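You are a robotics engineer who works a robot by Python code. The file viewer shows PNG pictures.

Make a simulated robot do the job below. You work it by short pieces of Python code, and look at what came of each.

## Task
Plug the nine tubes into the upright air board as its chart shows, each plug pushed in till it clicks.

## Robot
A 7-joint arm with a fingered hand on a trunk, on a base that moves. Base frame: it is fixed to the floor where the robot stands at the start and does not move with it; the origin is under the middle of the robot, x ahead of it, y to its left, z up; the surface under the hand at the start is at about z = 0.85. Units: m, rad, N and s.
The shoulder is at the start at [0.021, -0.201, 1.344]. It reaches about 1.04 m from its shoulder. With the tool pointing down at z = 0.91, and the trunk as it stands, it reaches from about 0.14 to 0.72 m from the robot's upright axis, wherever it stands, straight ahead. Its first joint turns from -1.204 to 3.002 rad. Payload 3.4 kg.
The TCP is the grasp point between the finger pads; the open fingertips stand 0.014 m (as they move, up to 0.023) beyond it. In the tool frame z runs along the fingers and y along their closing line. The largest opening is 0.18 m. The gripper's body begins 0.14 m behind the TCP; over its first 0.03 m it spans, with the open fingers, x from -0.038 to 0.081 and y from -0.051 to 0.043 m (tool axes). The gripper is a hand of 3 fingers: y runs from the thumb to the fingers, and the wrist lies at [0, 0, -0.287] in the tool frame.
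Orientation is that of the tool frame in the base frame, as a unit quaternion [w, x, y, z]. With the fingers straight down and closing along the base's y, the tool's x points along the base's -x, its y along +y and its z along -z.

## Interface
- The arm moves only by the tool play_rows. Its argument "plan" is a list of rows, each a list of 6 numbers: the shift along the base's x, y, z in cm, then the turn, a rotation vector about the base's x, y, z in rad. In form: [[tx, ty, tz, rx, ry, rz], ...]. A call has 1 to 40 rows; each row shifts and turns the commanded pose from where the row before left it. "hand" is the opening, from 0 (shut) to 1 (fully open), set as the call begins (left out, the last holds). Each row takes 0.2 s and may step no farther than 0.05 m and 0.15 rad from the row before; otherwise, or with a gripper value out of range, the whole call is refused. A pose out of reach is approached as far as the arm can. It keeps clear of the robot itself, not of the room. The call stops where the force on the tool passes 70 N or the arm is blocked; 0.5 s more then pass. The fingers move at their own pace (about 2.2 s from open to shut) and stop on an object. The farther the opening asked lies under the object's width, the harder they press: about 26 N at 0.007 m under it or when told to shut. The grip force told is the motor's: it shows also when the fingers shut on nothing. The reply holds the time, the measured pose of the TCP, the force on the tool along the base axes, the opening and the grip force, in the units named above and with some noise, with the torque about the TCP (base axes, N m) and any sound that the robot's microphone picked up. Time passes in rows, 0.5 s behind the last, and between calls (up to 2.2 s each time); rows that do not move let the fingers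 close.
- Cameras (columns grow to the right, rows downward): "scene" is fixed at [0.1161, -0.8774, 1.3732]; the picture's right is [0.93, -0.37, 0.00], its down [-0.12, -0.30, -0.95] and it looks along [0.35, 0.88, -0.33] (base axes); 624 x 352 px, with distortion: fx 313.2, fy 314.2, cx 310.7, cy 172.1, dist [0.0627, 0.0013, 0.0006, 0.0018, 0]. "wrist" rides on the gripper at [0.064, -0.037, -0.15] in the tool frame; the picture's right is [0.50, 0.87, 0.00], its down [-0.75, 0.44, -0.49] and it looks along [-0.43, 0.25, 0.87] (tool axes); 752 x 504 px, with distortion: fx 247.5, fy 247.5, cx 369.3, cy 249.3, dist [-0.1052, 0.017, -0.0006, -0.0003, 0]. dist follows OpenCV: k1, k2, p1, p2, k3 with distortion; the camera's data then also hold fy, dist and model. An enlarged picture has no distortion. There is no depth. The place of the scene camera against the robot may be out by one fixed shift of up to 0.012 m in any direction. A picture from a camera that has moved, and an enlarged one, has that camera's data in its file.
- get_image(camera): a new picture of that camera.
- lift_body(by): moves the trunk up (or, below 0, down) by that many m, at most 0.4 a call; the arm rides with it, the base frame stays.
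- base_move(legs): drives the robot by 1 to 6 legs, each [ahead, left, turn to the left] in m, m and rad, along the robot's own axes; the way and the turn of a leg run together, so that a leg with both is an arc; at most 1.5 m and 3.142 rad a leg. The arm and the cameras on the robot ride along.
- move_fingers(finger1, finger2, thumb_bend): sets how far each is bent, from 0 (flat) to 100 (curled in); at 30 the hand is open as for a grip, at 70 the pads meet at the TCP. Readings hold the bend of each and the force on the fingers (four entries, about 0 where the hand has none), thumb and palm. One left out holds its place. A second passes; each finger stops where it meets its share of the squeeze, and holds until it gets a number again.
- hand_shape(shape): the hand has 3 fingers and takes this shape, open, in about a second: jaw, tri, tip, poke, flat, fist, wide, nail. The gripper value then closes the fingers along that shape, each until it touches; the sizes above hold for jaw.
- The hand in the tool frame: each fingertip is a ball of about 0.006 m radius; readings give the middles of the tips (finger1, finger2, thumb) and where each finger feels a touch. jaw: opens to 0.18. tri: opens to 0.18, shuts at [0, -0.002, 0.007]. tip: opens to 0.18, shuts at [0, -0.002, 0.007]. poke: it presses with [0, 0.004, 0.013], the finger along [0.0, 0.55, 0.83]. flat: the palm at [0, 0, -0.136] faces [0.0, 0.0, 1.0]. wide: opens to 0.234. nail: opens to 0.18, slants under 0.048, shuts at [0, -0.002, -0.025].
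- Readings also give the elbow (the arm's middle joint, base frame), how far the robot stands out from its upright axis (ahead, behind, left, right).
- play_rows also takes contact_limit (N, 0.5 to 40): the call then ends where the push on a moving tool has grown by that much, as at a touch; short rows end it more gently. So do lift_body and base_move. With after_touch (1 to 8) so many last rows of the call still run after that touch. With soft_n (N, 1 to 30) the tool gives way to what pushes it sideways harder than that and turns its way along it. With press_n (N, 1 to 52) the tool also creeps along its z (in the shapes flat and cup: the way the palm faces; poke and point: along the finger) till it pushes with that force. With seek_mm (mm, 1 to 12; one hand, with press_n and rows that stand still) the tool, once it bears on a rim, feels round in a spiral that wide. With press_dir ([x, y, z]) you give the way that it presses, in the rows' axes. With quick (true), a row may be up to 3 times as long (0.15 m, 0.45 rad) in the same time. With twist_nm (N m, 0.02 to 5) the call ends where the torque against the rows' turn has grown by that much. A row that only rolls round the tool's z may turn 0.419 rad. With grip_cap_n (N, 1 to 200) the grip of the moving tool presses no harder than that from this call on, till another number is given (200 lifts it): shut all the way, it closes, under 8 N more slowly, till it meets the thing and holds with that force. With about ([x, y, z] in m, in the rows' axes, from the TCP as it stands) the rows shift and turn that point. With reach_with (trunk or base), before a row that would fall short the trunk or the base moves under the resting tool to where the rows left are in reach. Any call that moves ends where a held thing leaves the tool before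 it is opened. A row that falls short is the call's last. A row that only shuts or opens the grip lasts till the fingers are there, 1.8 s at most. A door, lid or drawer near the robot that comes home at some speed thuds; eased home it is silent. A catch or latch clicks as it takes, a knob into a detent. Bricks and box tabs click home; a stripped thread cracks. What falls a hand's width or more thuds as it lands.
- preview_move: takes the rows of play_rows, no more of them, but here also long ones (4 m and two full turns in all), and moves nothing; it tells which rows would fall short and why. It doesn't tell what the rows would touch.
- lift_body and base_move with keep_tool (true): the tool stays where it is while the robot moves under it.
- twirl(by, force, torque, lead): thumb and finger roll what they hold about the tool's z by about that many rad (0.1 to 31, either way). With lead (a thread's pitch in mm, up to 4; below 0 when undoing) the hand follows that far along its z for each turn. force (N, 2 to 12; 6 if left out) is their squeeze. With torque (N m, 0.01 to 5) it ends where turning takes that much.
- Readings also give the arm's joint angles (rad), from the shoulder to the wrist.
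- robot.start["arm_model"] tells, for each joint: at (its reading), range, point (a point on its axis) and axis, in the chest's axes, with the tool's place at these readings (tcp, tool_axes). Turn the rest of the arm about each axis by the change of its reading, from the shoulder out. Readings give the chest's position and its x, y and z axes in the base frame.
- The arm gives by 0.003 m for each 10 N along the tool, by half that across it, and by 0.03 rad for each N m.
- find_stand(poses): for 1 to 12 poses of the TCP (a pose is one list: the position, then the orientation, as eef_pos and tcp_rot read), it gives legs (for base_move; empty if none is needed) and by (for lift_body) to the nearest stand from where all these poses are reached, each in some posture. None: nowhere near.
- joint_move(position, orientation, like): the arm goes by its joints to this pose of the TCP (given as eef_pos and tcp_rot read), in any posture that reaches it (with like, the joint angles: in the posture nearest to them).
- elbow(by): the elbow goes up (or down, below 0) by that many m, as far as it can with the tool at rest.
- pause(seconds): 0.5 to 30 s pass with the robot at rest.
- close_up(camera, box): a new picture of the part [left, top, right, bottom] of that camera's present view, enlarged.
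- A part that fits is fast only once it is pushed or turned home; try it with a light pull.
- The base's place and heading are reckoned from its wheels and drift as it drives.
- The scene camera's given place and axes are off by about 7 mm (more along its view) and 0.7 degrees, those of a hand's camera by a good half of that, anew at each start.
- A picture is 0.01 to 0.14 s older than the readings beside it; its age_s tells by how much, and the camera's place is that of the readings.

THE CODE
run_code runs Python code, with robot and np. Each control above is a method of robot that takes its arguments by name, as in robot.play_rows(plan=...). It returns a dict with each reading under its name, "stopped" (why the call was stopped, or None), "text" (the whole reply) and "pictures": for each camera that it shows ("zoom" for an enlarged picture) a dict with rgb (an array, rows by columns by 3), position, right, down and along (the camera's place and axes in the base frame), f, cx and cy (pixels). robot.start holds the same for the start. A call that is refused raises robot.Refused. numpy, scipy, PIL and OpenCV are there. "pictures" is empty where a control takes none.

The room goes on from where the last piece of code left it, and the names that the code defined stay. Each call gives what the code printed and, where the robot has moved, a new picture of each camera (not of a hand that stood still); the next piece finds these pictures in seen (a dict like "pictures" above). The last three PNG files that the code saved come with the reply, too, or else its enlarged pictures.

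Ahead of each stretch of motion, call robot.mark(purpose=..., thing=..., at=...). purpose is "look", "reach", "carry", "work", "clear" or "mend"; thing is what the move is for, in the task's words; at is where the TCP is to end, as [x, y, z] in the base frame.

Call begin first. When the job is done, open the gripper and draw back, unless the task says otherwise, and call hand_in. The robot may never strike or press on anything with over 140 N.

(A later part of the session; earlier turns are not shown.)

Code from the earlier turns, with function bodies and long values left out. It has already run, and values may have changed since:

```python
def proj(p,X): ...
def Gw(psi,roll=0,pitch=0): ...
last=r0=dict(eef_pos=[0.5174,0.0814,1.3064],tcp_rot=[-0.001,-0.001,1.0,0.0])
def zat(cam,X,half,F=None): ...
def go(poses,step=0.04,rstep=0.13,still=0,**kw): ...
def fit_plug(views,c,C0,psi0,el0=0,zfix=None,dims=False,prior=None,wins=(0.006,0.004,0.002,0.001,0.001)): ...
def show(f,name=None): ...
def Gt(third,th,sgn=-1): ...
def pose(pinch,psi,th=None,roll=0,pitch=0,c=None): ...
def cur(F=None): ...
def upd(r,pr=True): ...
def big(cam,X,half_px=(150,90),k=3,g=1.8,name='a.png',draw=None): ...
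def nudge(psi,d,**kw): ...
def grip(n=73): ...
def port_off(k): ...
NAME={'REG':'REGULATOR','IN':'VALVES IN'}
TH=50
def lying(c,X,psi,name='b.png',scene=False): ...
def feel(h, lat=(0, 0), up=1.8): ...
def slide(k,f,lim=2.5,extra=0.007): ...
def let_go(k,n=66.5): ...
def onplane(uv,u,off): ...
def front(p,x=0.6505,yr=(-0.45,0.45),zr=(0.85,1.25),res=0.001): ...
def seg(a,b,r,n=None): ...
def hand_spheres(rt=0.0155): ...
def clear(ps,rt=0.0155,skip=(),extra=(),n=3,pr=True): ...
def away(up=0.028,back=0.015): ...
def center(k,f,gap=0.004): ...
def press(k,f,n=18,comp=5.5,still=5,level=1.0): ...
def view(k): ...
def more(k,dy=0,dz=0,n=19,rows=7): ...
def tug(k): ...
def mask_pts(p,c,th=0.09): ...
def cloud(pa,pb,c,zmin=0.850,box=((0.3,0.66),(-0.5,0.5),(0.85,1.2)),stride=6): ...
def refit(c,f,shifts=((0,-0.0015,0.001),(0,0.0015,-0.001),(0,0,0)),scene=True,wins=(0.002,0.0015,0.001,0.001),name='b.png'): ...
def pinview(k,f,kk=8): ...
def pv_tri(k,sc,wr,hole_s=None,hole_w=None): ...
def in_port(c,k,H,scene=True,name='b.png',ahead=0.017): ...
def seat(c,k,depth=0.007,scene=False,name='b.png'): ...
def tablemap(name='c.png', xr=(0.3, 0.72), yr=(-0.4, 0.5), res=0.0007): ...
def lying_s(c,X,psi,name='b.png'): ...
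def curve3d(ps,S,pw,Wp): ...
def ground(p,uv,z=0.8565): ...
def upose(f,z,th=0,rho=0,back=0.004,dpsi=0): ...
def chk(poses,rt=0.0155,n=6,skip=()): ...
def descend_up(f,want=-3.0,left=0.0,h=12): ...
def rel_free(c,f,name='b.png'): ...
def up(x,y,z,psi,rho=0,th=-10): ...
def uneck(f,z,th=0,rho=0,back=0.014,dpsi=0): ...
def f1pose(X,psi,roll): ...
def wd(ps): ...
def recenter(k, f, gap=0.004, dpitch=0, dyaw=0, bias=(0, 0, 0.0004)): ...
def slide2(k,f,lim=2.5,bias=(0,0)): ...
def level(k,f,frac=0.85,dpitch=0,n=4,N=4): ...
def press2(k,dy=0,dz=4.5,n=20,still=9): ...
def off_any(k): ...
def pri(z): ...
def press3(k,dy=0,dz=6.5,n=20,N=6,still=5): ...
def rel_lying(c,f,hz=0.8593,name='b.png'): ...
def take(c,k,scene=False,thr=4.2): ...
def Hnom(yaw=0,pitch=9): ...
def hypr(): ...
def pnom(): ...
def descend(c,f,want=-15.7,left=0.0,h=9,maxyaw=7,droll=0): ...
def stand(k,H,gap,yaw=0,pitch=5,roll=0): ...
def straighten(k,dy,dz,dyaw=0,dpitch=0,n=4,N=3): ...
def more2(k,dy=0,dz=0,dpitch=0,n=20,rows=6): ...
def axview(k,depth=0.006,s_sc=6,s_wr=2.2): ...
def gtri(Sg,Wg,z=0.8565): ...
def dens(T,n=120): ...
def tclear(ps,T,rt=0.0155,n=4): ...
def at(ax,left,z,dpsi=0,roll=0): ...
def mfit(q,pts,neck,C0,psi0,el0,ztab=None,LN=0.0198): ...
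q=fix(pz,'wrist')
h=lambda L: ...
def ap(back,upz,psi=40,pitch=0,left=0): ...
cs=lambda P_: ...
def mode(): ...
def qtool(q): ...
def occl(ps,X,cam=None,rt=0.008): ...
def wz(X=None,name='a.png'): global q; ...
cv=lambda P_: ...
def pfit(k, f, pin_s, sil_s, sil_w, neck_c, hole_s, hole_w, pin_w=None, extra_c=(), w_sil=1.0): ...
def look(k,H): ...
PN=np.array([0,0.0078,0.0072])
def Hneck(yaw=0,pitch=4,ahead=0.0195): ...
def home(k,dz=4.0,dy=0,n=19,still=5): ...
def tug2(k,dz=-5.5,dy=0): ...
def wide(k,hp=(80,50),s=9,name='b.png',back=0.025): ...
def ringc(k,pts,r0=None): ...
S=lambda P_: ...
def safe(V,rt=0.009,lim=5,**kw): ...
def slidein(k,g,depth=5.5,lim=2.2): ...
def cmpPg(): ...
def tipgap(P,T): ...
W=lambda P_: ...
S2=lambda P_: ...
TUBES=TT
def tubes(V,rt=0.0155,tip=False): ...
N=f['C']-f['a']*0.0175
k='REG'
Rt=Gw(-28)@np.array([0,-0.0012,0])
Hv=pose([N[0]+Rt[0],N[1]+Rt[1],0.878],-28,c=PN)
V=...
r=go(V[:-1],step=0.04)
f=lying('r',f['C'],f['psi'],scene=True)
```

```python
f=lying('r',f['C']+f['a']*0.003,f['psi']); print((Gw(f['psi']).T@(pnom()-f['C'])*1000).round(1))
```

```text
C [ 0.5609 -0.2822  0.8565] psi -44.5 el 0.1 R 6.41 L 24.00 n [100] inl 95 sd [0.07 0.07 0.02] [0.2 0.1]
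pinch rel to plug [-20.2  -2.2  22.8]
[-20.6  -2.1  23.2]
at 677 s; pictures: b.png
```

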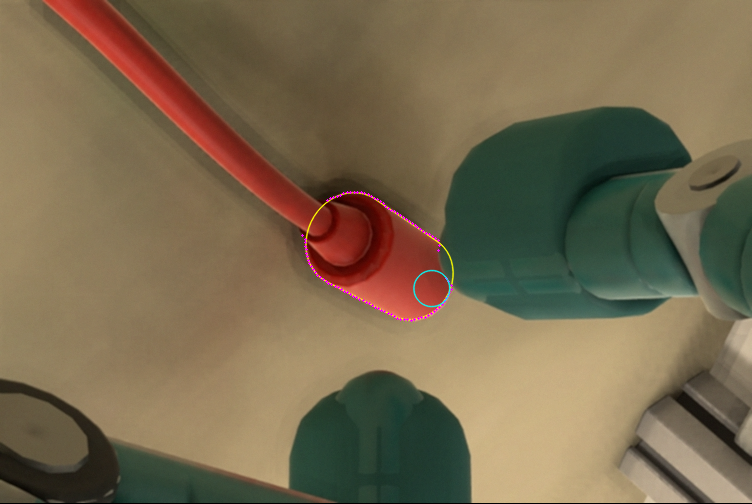

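```python
feel(21.5,(1.9,-1.1),up=1.7); wz(name='c.png'); print((Gw(f['psi']).T@(pnom()-f['C'])*1000).round(1)); big('scene',[0.545,-0.24,0.90],(150,110),4,name='a.png')
```

```text
t 681.2 stop stopped in row 15: the held thing left the tool; the commanded pose is now the measured one pos [0.537, -0.2663, 0.8572] F [-0.2, -0.2, 0.7] M [0.01, 0.02, -0.01] bend [66.0, 66.0, 100.0] ff [0.0, 0.0, 0.0, 0.1, 0.0, 0.0] grip 0.0
   extra {'a touch in row 10; it went on from row 15': '', 'stopped in row 15': 'the held thing left the tool; the commanded pose is now the measured one'}
   tips [[0.0137, 0.0082, 0.007], [-0.0132, 0.0081, 0.0073]] [0.8588 0.8584]
[-18.6  -1.2   1.8]
at 681 s; pictures: scene, wrist, c.png, a.png
```

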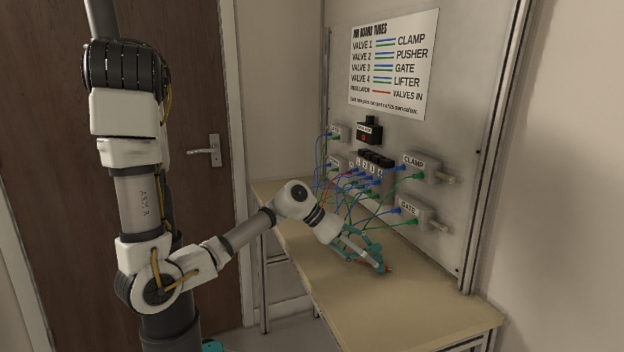

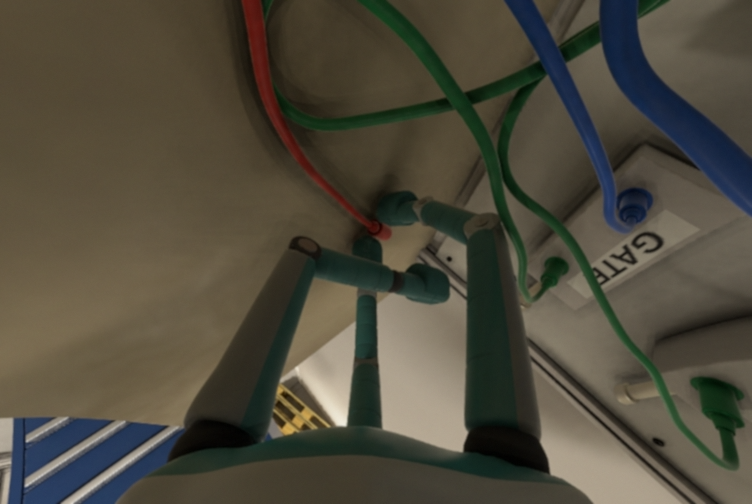

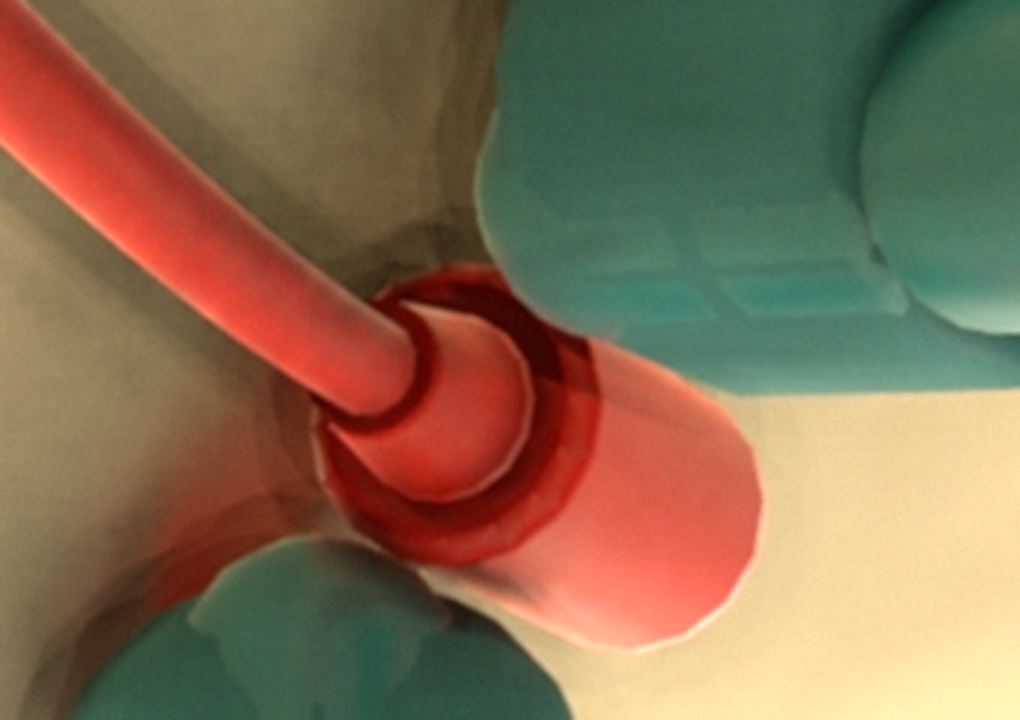

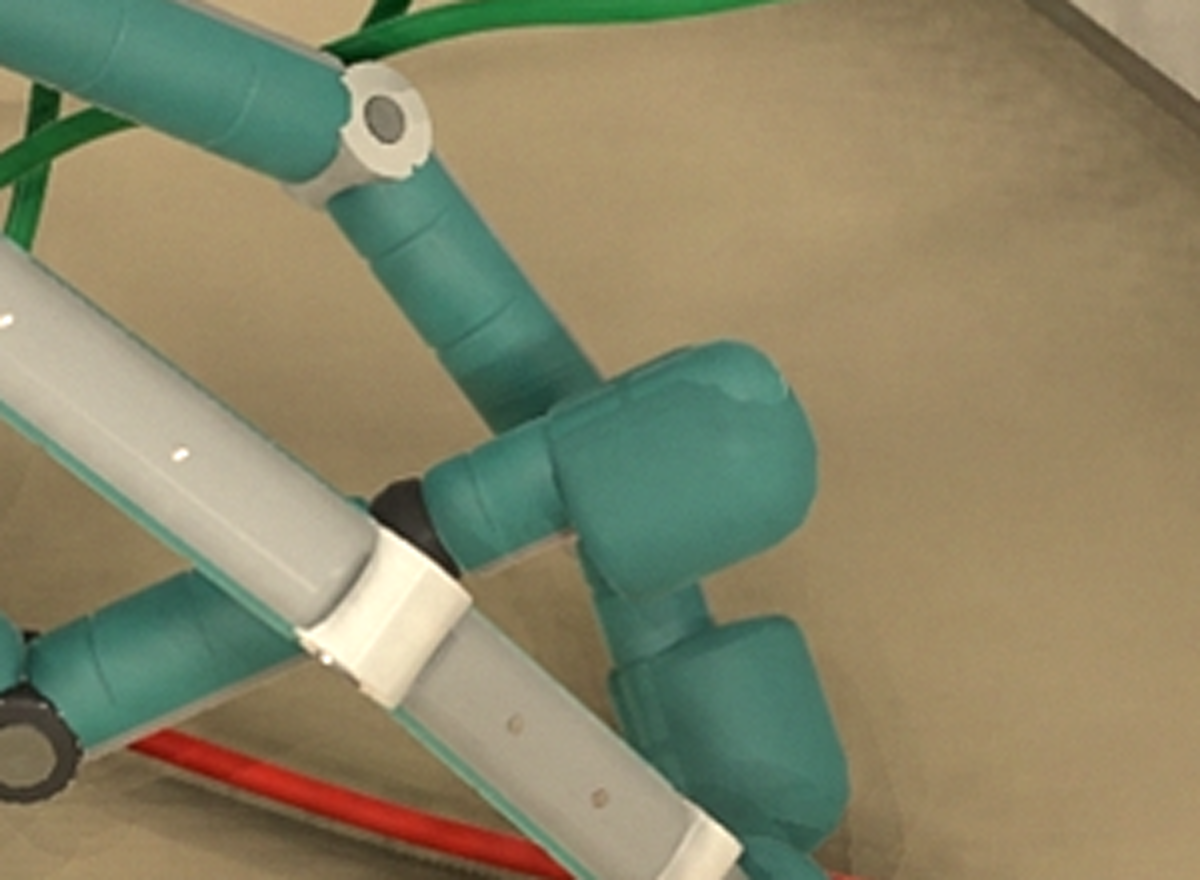

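```python
m=mfit(q,cv([(312,430),(325,490),(360,535),(540,628),(620,652),(690,638),(745,575),(765,500),(745,430),(700,385),(490,265),(440,267),(385,290)]),cv((372,365)),f['C'],f['psi'],0)
print(m); p,R=cur(); G=R@Gt('th',TH)
print('free fit: pinch rel plug',(Gw(m['psi']).T@(pnom()-m['C'])*1000).round(1))
m2=mfit(q,cv([(312,430),(325,490),(360,535),(540,628),(620,652),(690,638),(745,575),(765,500),(745,430),(700,385),(490,265),(440,267),(385,290)]),cv((372,365)),f['C'],f['psi'],0,ztab=0.850)
print(m2); print('pinch rel plug',(Gw(m2['psi']).T@(pnom()-m2['C'])*1000).round(1)); hypr()
qq=dict(q)
for nm,X in (('open pinch',pnom()),('ideal rear face',pnom()+G@np.array([0.0055,0,-0.0018]))): print(nm,((proj(q,X)[0]-[200,130]+0.5)*3-0.5).round())
```

```text
res [ 0.   0.1 -0.3  0.8 -0.   0.9 -1.  -0.5  0.4  1.4 -0.5 -0.6 -0.3  0.1  0.8]
{'C': array([ 0.556 , -0.277 ,  0.8569]), 'psi': np.float64(-45.24413693092832), 'el': np.float64(-0.34501865178372626), 'a': array([ 0.7041, -0.7101, -0.006 ])}
free fit: pinch rel plug [-11.5  -1.6   1.4]
res [ 0.1  0.2 -0.2  0.9  0.1  0.9 -1.  -0.4  0.4  1.5 -0.4 -0.6 -0.2 -0.1  0.7  0.5]
{'C': array([ 0.5562, -0.2773,  0.8568]), 'psi': np.float64(-45.219042544830685), 'el': np.float64(-0.2425547101623287), 'a': array([ 0.7044, -0.7098, -0.0042])}
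pinch rel plug [-11.8  -1.5   1.6]
hand yaw,pitch,roll [-28.2  -0.1   0.3]
open pinch [446. 460.]
ideal rear face [488. 429.]
at 681 s; pictures: none, as the robot has not moved
```

```python
nudge(-45,[-5.9,0.3,0.1]); wz(name='c.png'); print((Gw(m2['psi']).T@(pnom()-m2['C'])*1000).round(1))
```

```text
t 681.8 stop None pos [0.5334, -0.2615, 0.8574] F [0.0, 0.4, -0.5] M [0.0, -0.01, -0.03] bend [66.0, 66.0, 100.0] ff [0.0, 0.0, 0.1, 0.1, 0.0, 0.0] grip 0.1
[-18.3  -2.1   2.2]
at 682 s; pictures: scene, wrist, c.png
```

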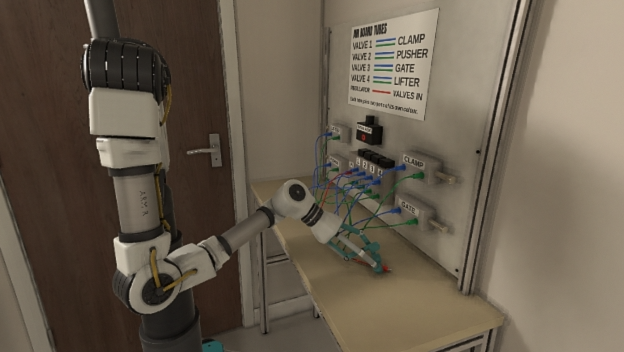

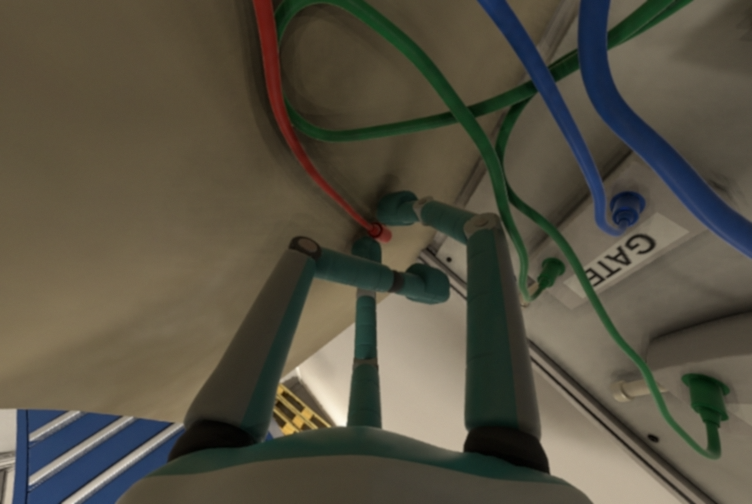

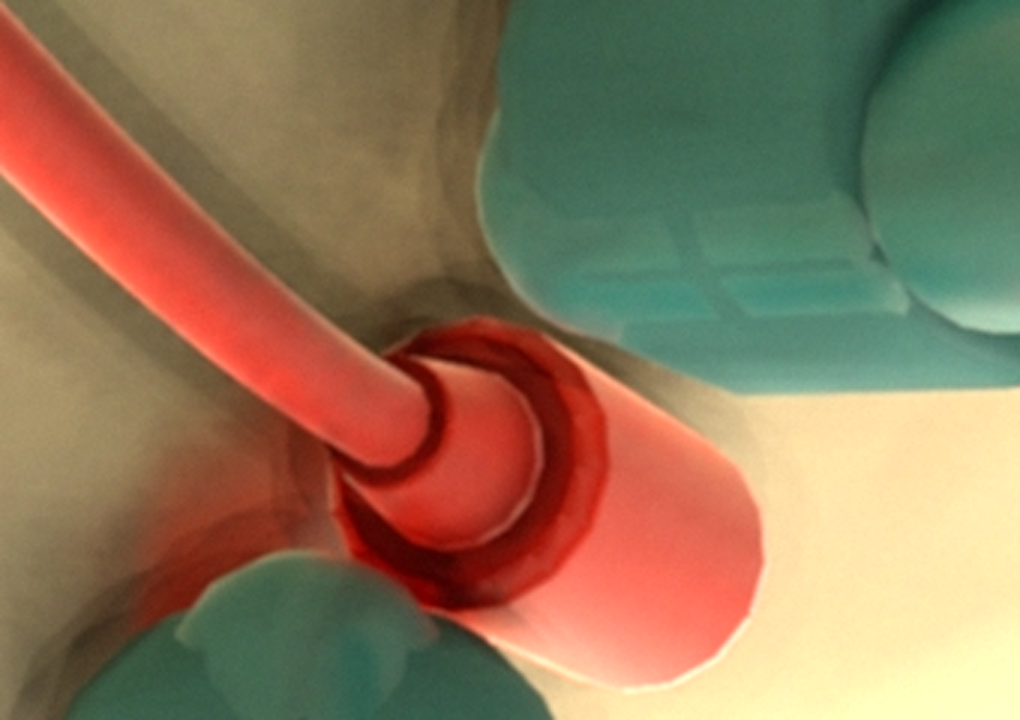

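```python
pts=[(331,455),(331,510),(352,555),(470,630),(545,670),(625,692),(680,682),(735,635),(766,565),(758,505),(730,462),(600,375),(535,332),(480,317),(430,328),(388,352)]
m2=mfit(q,cv(pts),cv((388,412)),m2['C'],m2['psi'],0,ztab=0.850)
print(m2); print('pinch rel plug',(Gw(m2['psi']).T@(pnom()-m2['C'])*1000).round(1)); hypr()
m=mfit(q,cv(pts),cv((388,412)),m2['C'],m2['psi'],0); print(m,(Gw(m['psi']).T@(pnom()-m['C'])*1000).round(1))
fs=fit_plug([(zat('scene',m2['C'],0.03),'scene')],'r',m2['C'],-45,zfix=0.8565); show(fs)
big('scene',[0.545,-0.27,0.865],(90,60),6,name='a.png')
```

```text
res [-0.3  0.6  0.2 -0.   1.1 -0.6 -0.2 -0.9  0.5  0.6  0.6 -0.7 -0.7 -0.1 -0.6 -0.3 -0.4  1.5 -0.5]
{'C': array([ 0.5549, -0.2796,  0.8561]), 'psi': np.float64(-45.92829824412602), 'el': np.float64(0.3347643219988876), 'a': array([ 0.6955, -0.7185,  0.0058])}
pinch rel plug [-19.1   0.3   2.9]
hand yaw,pitch,roll [-28.3  -0.1   0.3]
res [-0.3  0.7  0.3  0.1  1.2 -0.5 -0.2 -0.9  0.5  0.7  0.7 -0.6 -0.6 -0.  -0.5 -0.3 -0.6  1.3]
{'C': array([ 0.5552, -0.28  ,  0.8559]), 'psi': np.float64(-45.907929660652314), 'el': np.float64(0.501166581158149), 'a': array([ 0.6958, -0.7182,  0.0087])} [-19.5   0.3   3.1]
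C [ 0.5547 -0.2783  0.8565] psi -43.6 el -0.0 R 6.39 L 24.00 n [69] inl 40 sd [0.07 0.1  0.02] [0.8 0.1]
at 682 s; pictures: a.png
```

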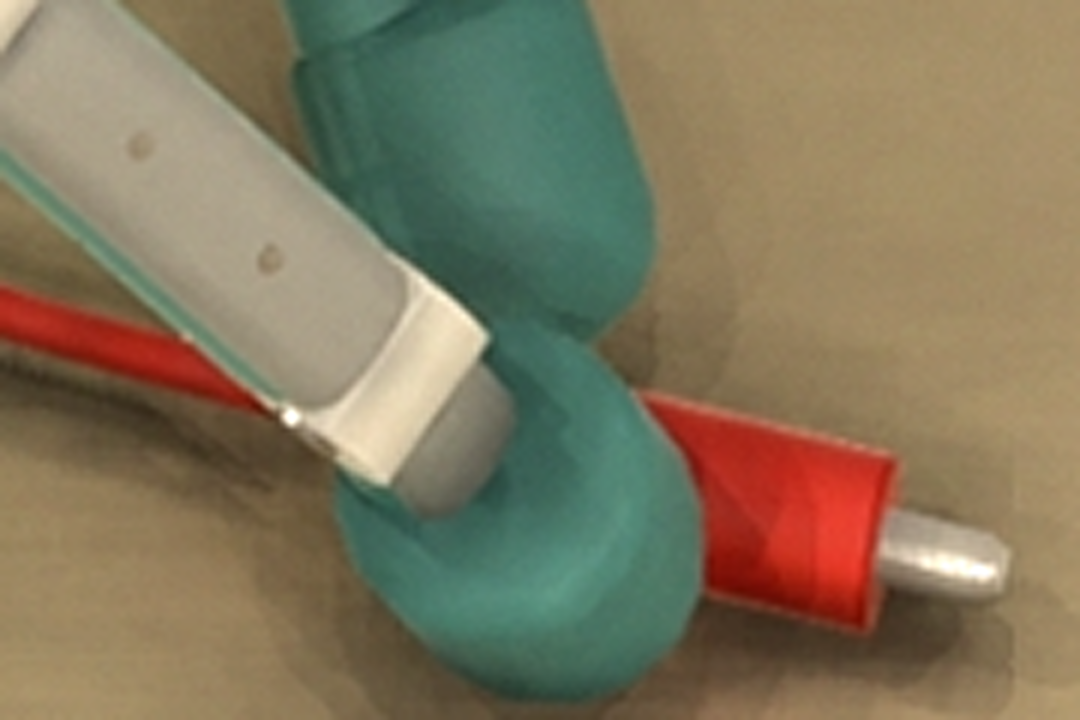

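```python
nudge(-45,[0.7,-0.5,-0.7]); wz(name='a.png')
ok=grip(73); mode(); wz(name='c.png')
```

```text
t 682.5 stop None pos [0.5338, -0.2617, 0.8577] F [-0.4, 0.1, 0.4] M [-0.03, 0.0, 0.0] bend [66.0, 66.0, 100.0] ff [0.1, 0.0, 0.1, 0.0, 0.0, 0.0] grip 0.0
t 683.5 stop None pos [0.5342, -0.2628, 0.8584] F [0.58, -0.45, 2.22] M [-0.01, -0.05, -0.01] bend [70.0, 70.0, 100.0] ff [5.1, 5.1, 0.0, 0.1, 0.0, 0.1] grip 5.3
   extra {'touch': [[0.0042, 0.0008, 0.0078], [-0.005, 0.0019, 0.0078], None]}
   tips [[0.0065, 0.0029, 0.005], [-0.0079, 0.0029, 0.0045]] [0.857  0.8572]
   MODE ff [5.1, 5.1] sep 14.4 y 2.9 2.9 fw 1.3 up -3.1 lat 4.6
at 684 s; pictures: scene, wrist, a.png, c.png
```

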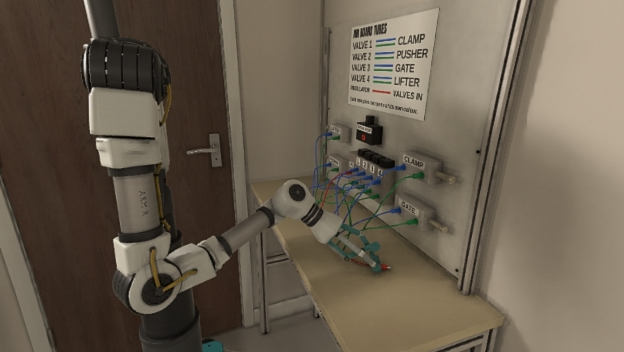

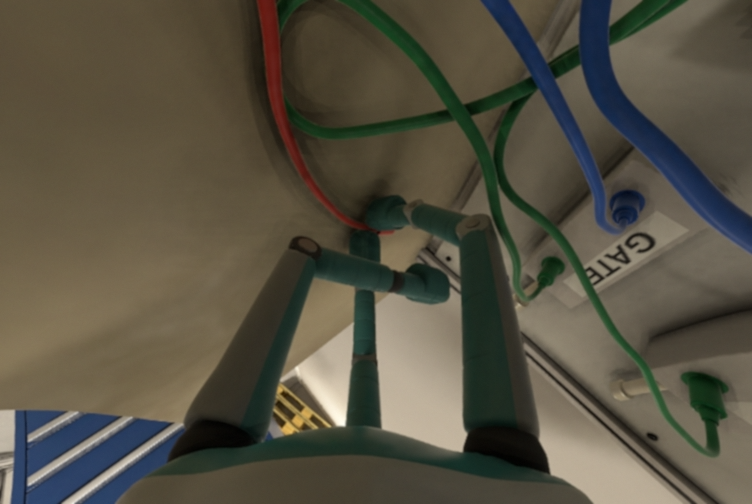

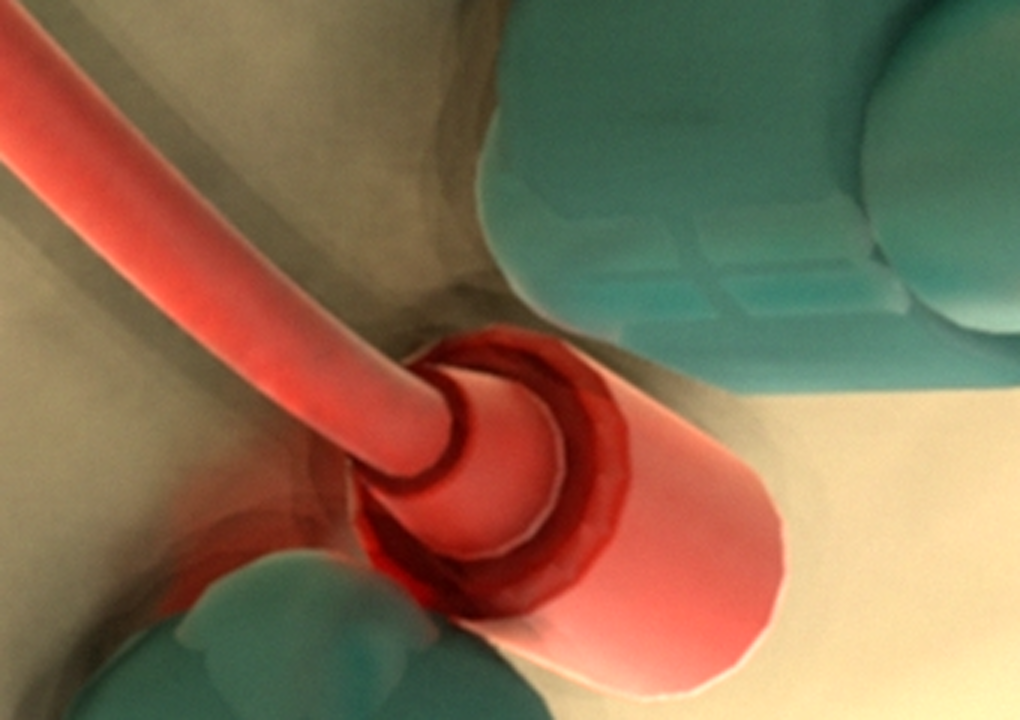

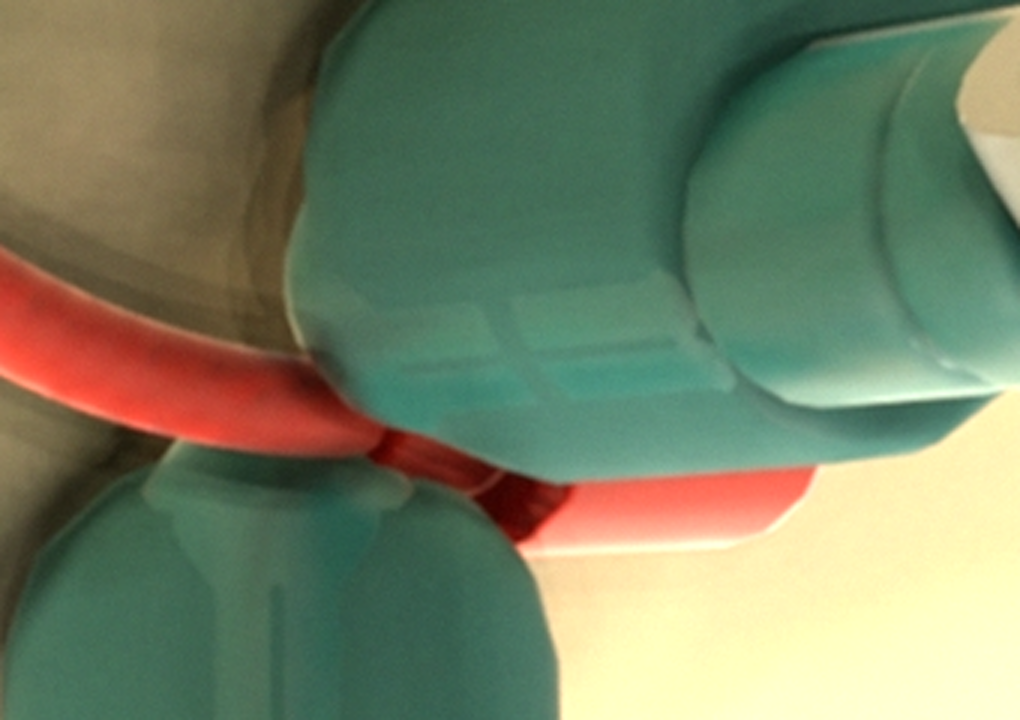

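```python
robot.mark(purpose='carry',thing='red tube plug to REGULATOR port',at=[0.598,0.019,1.143])
upd(robot.play_rows(plan=[[0,0,0.25,0,0,0],[-0.15,0,0.5,0,0,0],[-0.55,0,0.6,0,0,0]],grip_cap_n=12)); mode(); wz(name='c.png')
H=Hneck(0,3); TUBES.pop('R',None)
V=[pose([0.505,-0.265,0.888],-30,c=PN),pose([0.46,-0.23,0.93],-38,c=PN),pose([0.447,-0.15,0.99],-44,c=PN),pose([0.48,-0.05,1.07],-36,c=PN),pose([0.54,0.005,1.125],-18,c=PN),stand(k,H,0.028,-5,2),stand(k,H,0.010,-1,3)]
tubes(V,rt=0.009,tip=True); print(safe(V))
```

```text
t 684.5 stop None pos [0.5266, -0.2618, 0.8699] F [-0.4, 1.0, 0.4] M [-0.01, 0.01, 0.03] bend [70.0, 70.0, 100.0] ff [4.0, 4.3, 0.0, 0.0, 0.1, 0.0] grip 4.2
   extra {'touch': [[0.0013, 0.001, 0.006], [-0.0032, 0.0022, 0.0062], None]}
   MODE ff [4.0, 4.3] sep 13.8 y 2.0 2.2 fw 0.8 up -1.3 lat 2.2
   [ 0.505 -0.265  0.888] wd 0.399 (12, 'Gg', 'f1mid')
   [ 0.46 -0.23  0.93] wd 0.366 (35, 'Gg', 'f1mid')
   [ 0.447 -0.15   0.99 ] wd 0.378 (39, 'B1', 'f1thim')
   [ 0.48 -0.05  1.07] wd 0.408 (49, 'B1', 'plug')
   [0.54  0.005 1.125] wd 0.412 (88, 'B4', 'plug')
   [0.585 0.022 1.144] wd 0.421 (108, 'B3', 'plug')
   [0.603 0.02  1.144] wd 0.427 (114, 'B1', 'f1dist')
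   clearance per leg [66, 90, 120, 108, 98, 56, 39] | every row is in reach
True
at 685 s; pictures: scene, wrist, c.png
```

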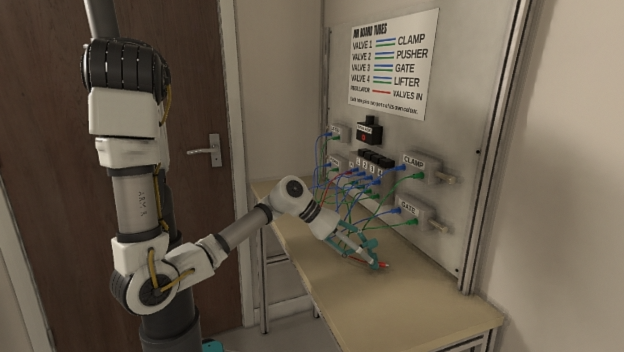

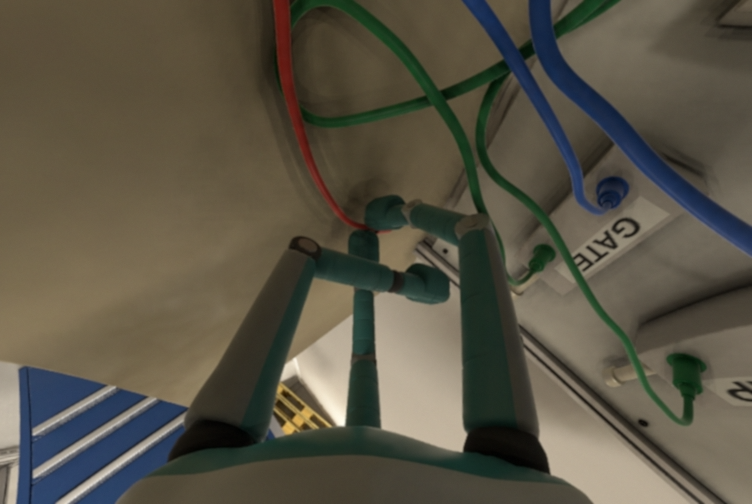

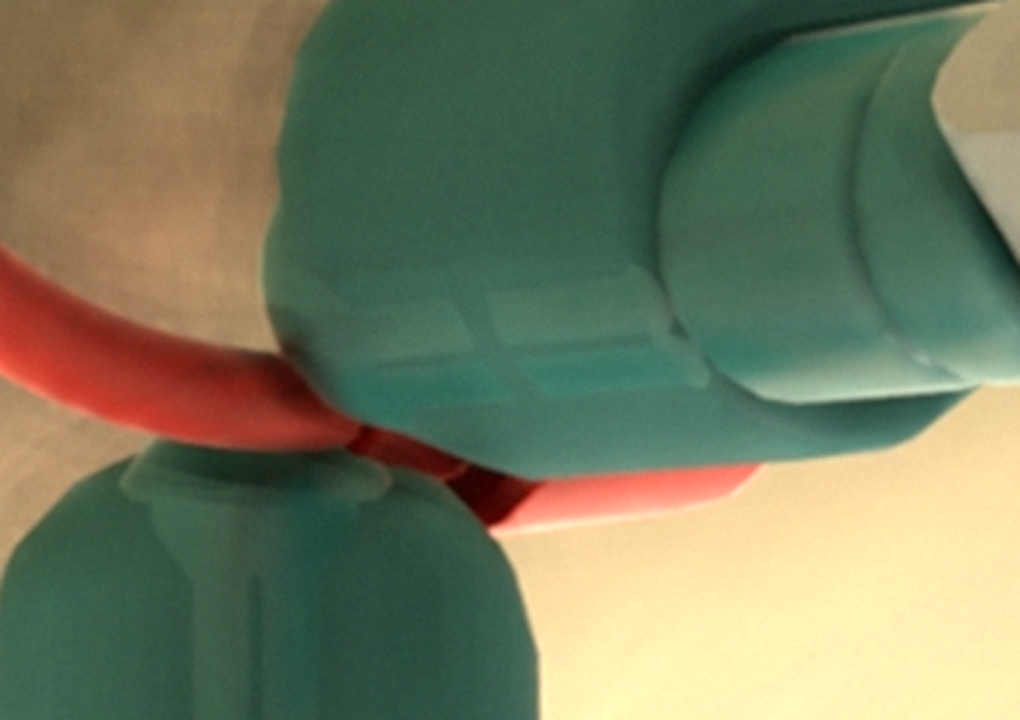

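```python
r=go(V,step=0.03,rstep=0.11,still=1); mode(); print(last['elbow'])
if not r['stopped']: f=look(k,H)
```

```text
t 688.9 stop None pos [0.5922, 0.0179, 1.1456] F [-0.6, -0.5, -0.2] M [-0.02, 0.0, 0.0] bend [70.0, 70.0, 100.0] ff [4.1, 4.2, 0.0, 0.0, 0.0, 0.0] grip 4.4
   extra {'touch': [[0.0014, 0.0029, 0.0064], [-0.0036, 0.0018, 0.0057], None]}
   err mm [-0.1 -2.6  1.2] deg [ 0.13 -0.02 -0.12] q [0.501, -0.279, -0.66, 2.04, -0.454, -1.911, 0.445]
   MODE ff [4.1, 4.2] sep 13.8 y 2.0 2.2 fw 1.2 up -0.7 lat 2.5
[0.2151, -0.0739, 1.0359]
   view offset mm [0.  0.1 1.5] ['2b', '1b', '2g']
   predicted psi -1.1 el 0.0 ball-port [-12.7  -3.   -0.5]
split at 720
at 689 s; pictures: scene, wrist, a.png, c.png
```

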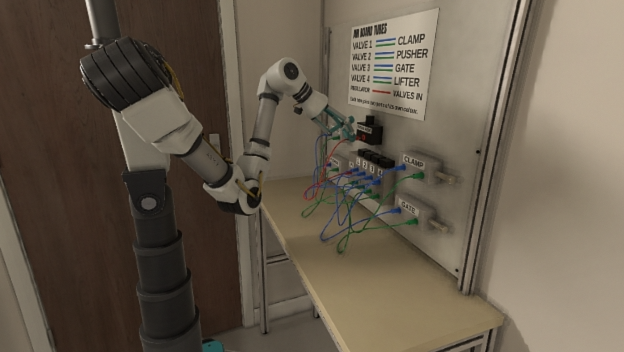

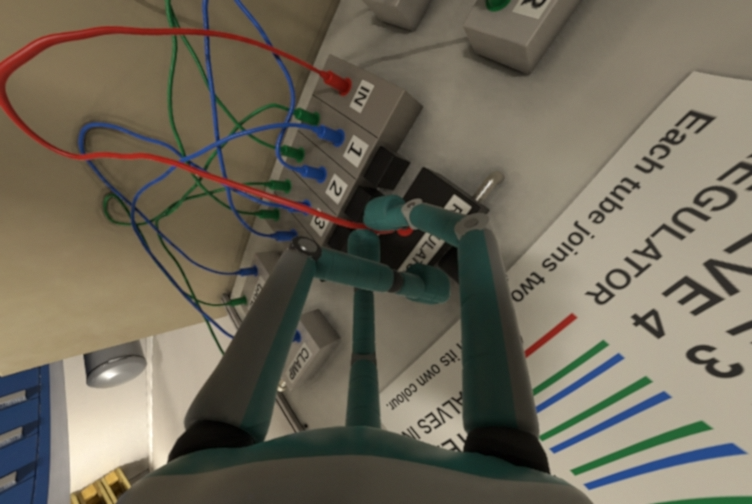

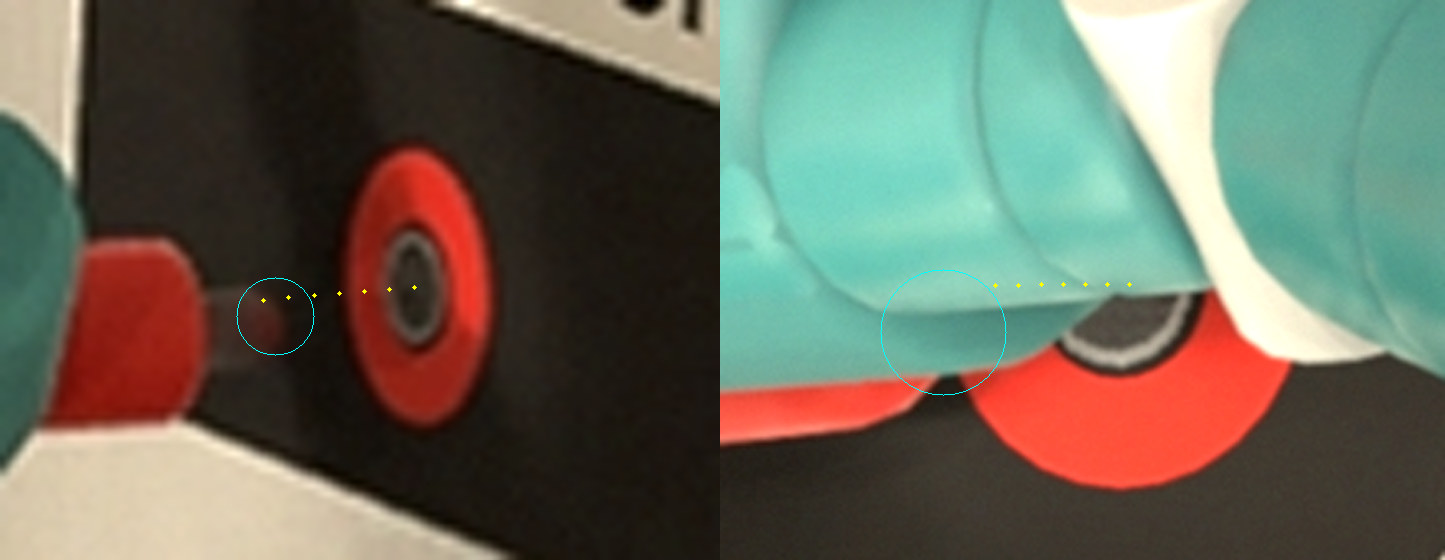

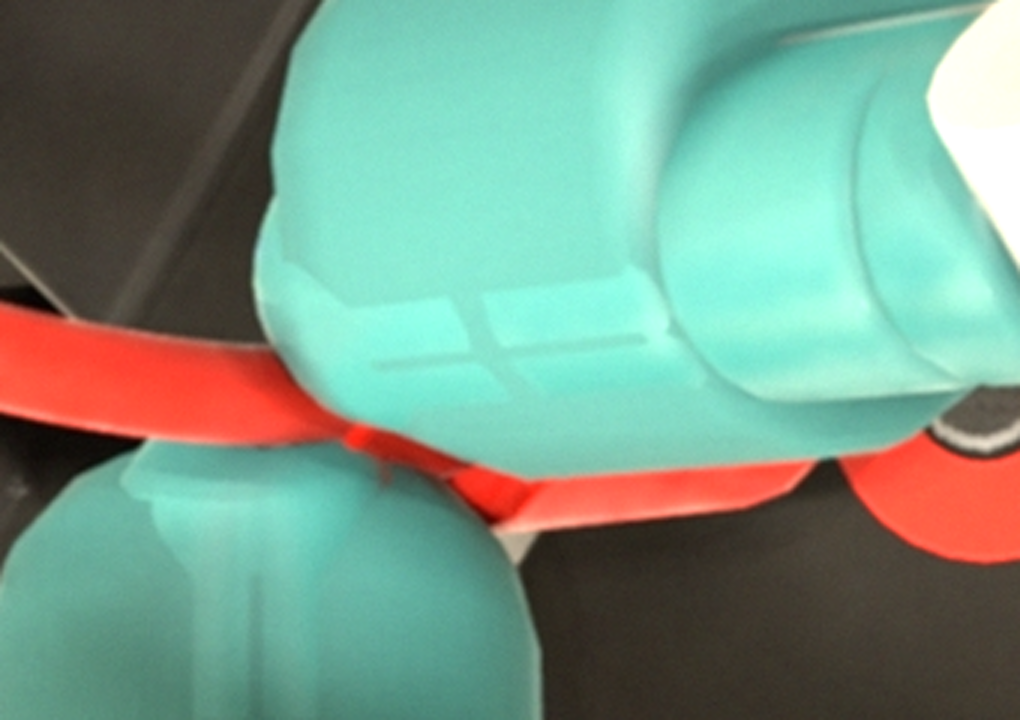

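```python
hw=ringc(k,[(962,378),(990,430),(1050,474),(1122,490),(1190,475),(1250,430),(1290,368)],r0=0.00915)
g=pfit(k,f,pin_s=(252,328),sil_s=[(88,243),(158,238),(185,258),(208,325),(198,390),(178,421),(45,433)],sil_w=[(722,444),(860,428),(905,411),(932,380)],neck_c=(315,395),hole_s=(416,288),hole_w=hw,extra_c=[(500,535),(620,523),(745,509),(790,492),(810,467)])
f2=look(k,g['H'])
```

```text
ring r 9.15 off [ 0.  -0.5 -0.2] res [ 0.01  0.14 -0.03 -0.08 -0.05 -0.01  0.14  0.01] hole_w [1119.  290.]
   res [ 1.   1.3  1.   0.7  0.1 -0.  -0.8  0.2  0.  -0.2 -1.5 -0.1  0.3  0.2 -0.  -1.6 -0.4  0.6 -0.   0.1]
   psi 1.5 el -1.1 ball - port [-13.3  -0.3  -1.9] neck(17)-pinch [ 3.2  1.2 -1.2]
   view offset mm [0.  0.1 1.5] ['2b', '1b', '2g']
   predicted psi 1.5 el -1.1 ball-port [-13.6  -0.8  -2. ]
split at 720
at 689 s; pictures: a.png, c.png
```

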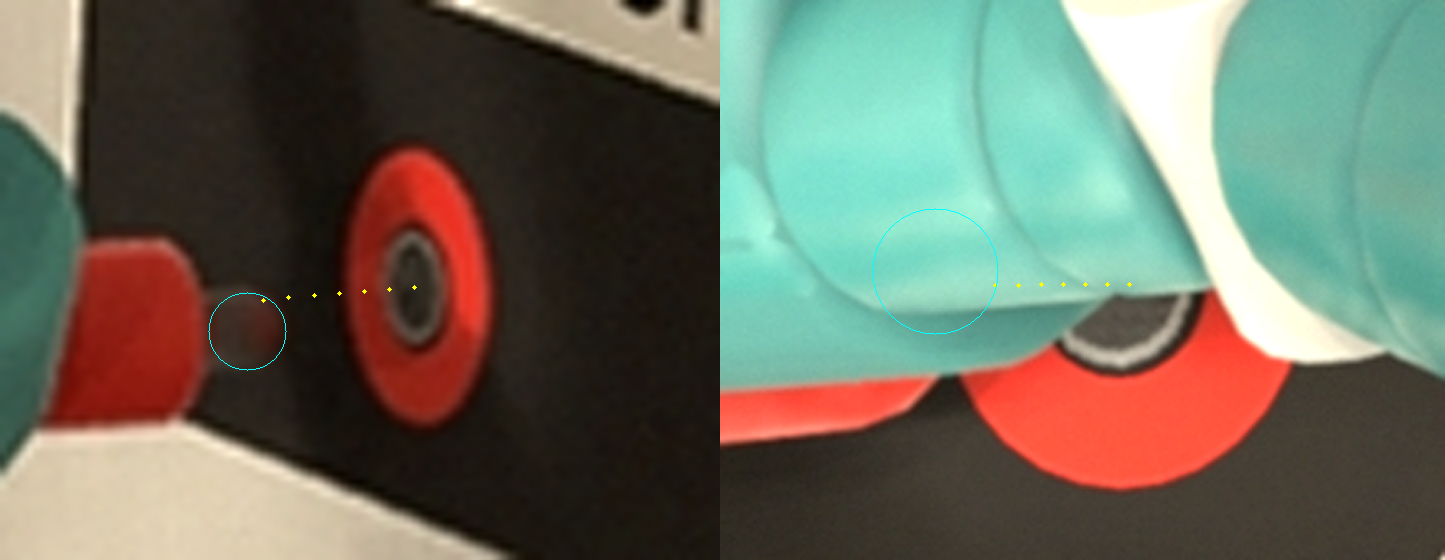

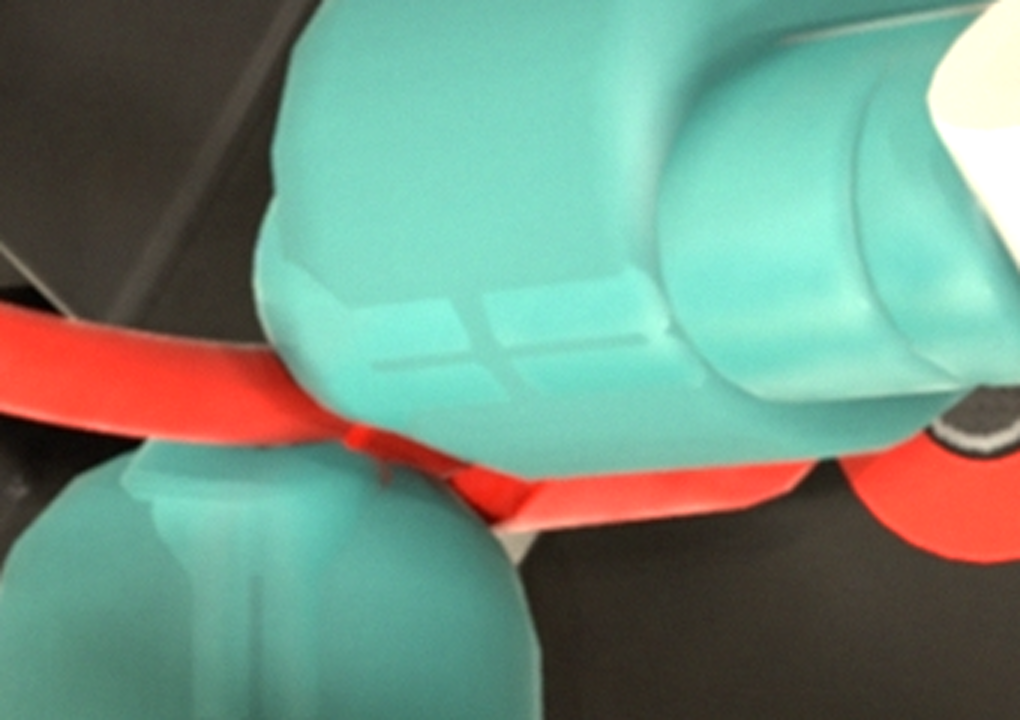

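```python
robot.mark(purpose='carry',thing='red plug to port '+NAME[k],at=[float(x) for x in last['eef_pos']+np.array([0.0075,0,0.002])])
recenter(k,g,gap=0.003,dpitch=-1,dyaw=-1.5,bias=(0,0,0)); mode(); H=g['H']; f=look(k,H)
```

```text
t 689.9 stop None pos [0.5987, 0.0181, 1.1453] F [1.1, -0.3, 0.7] M [-0.01, -0.01, 0.0] bend [70.0, 70.0, 100.0] ff [4.1, 4.2, 0.0, 0.0, 0.0, 0.1] grip 4.0
   extra {'touch': [[0.0015, 0.0019, 0.0068], [-0.0025, 0.0022, 0.0059], None]}
   MODE ff [4.1, 4.2] sep 13.8 y 2.0 2.2 fw 1.3 up -1.1 lat 2.0
   view offset mm [0.  0.7 1.9] ['2b', '1b', 'IN', '2g']
   predicted psi 0.1 el -0.4 ball-port [-5.7 -0.4 -0.6]
split at 720
at 690 s; pictures: scene, wrist, a.png, c.png
```

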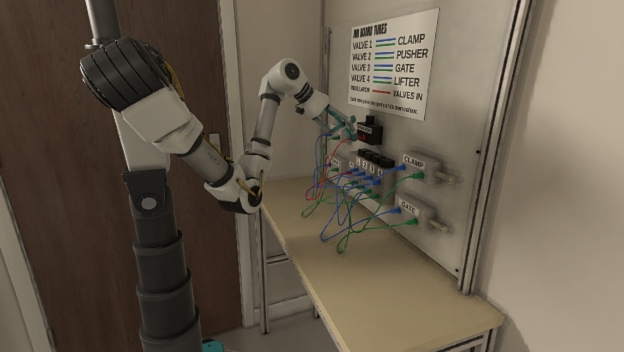

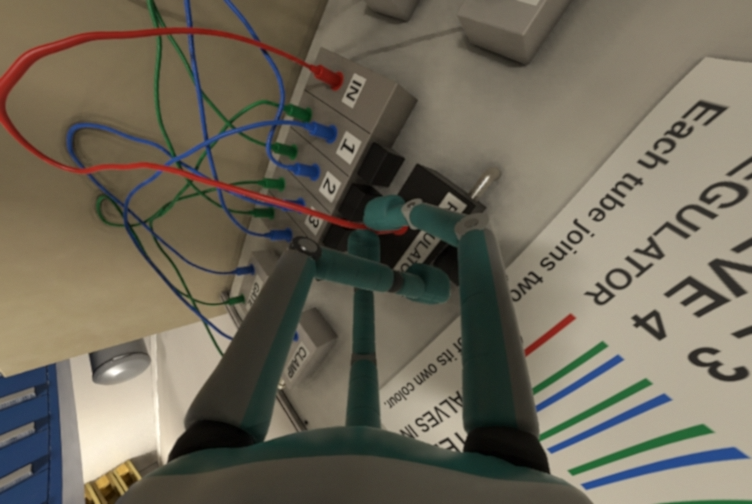

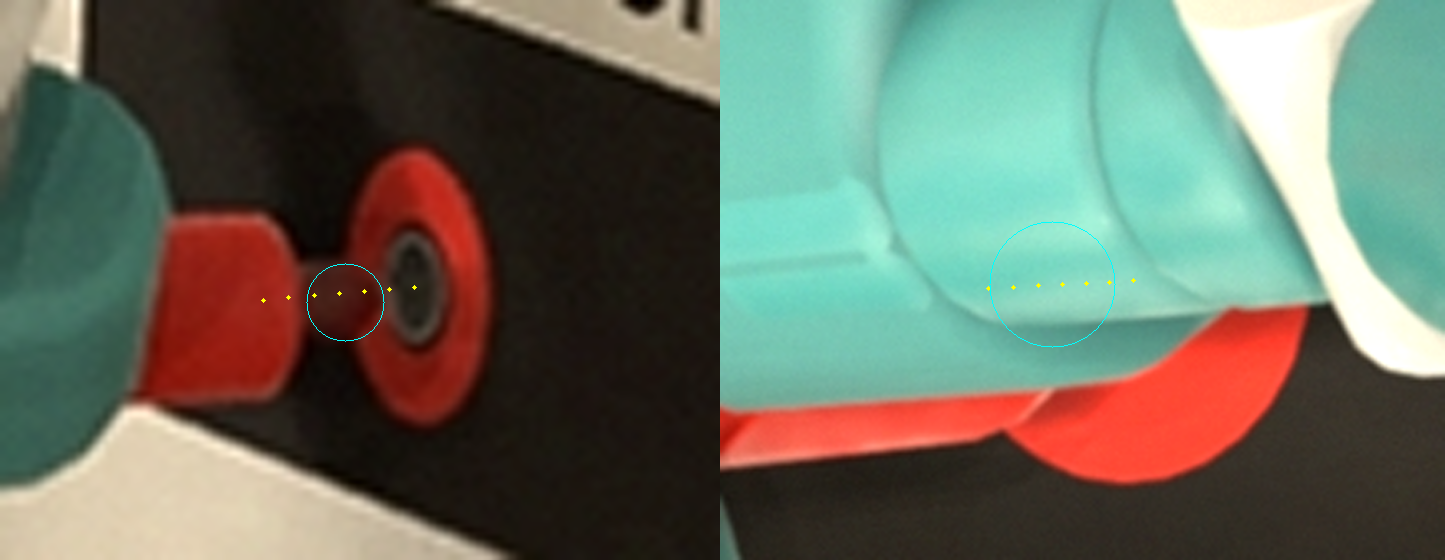

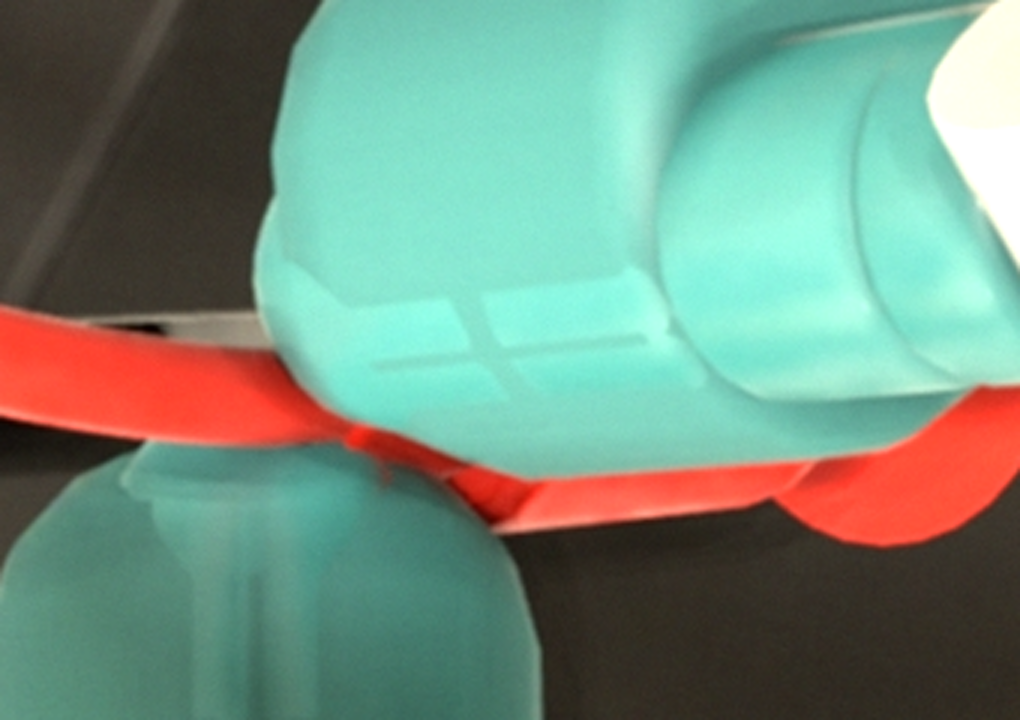

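```python
hw=ringc(k,[(1005,432),(1060,470),(1125,484),(1190,470),(1250,428),(1290,372),(1307,310)],r0=0.00915)
g=pfit(k,f,pin_s=(345,298),sil_s=[(172,214),(255,213),(280,228),(300,295),(290,365),(268,398),(138,404)],sil_w=[(722,468),(860,454),(982,440),(1025,420),(1050,393)],neck_c=(315,395),hole_s=(416,288),hole_w=hw,extra_c=[(500,535),(620,523),(745,509),(790,492),(810,467)])
```

```text
ring r 9.15 off [ 0.  -0.2 -0.4] res [ 0.11  0.02 -0.04 -0.09 -0.05  0.09  0.07  0.01] hole_w [1123.  278.]
   res [ 0.9  0.3  0.9  0.2 -0.   0.7 -0.4 -0.3 -0.1 -0.  -0.2 -0.6  0.   0.2  0.2  0.4 -0.9  0.3  0.4 -0.  -0.1]
   psi -0.3 el -0.7 ball - port [-5.7 -0.4 -0.3] neck(17)-pinch [ 2.9  1.4 -1.1]
at 690 s; pictures: none, as the robot has not moved
```

```python
r=slidein(k,g)
```

```text
t 691.9 stop stopped in row 6: the force on the tool changed by as much as was asked; the commanded pose now lies on the row's line, as far along as the tool got pos [0.6073, 0.0193, 1.1459] F [0.3, 0.7, 0.1] M [0.02, 0.02, 0.0] bend [71.0, 70.0, 100.0] ff [4.3, 4.6, 0.0, 0.0, 0.1, 0.0] grip 5.2
   extra {'touch': [[0.0019, 0.0, 0.0046], [-0.0036, 0.0006, 0.0059], None], 'stopped in row 6': "the force on the tool changed by as much as was asked; the commanded pose now lies on the row's line, as far along as the tool got"}
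   MODE ff [4.3, 4.6] sep 14.0 y 0.2 1.3 fw 0.3 up -0.8 lat 2.8
   view offset mm [ 0.  -0.   0.5] ['2b', '1b', '2g']
at 692 s; pictures: scene, wrist, a.png, b.png
```

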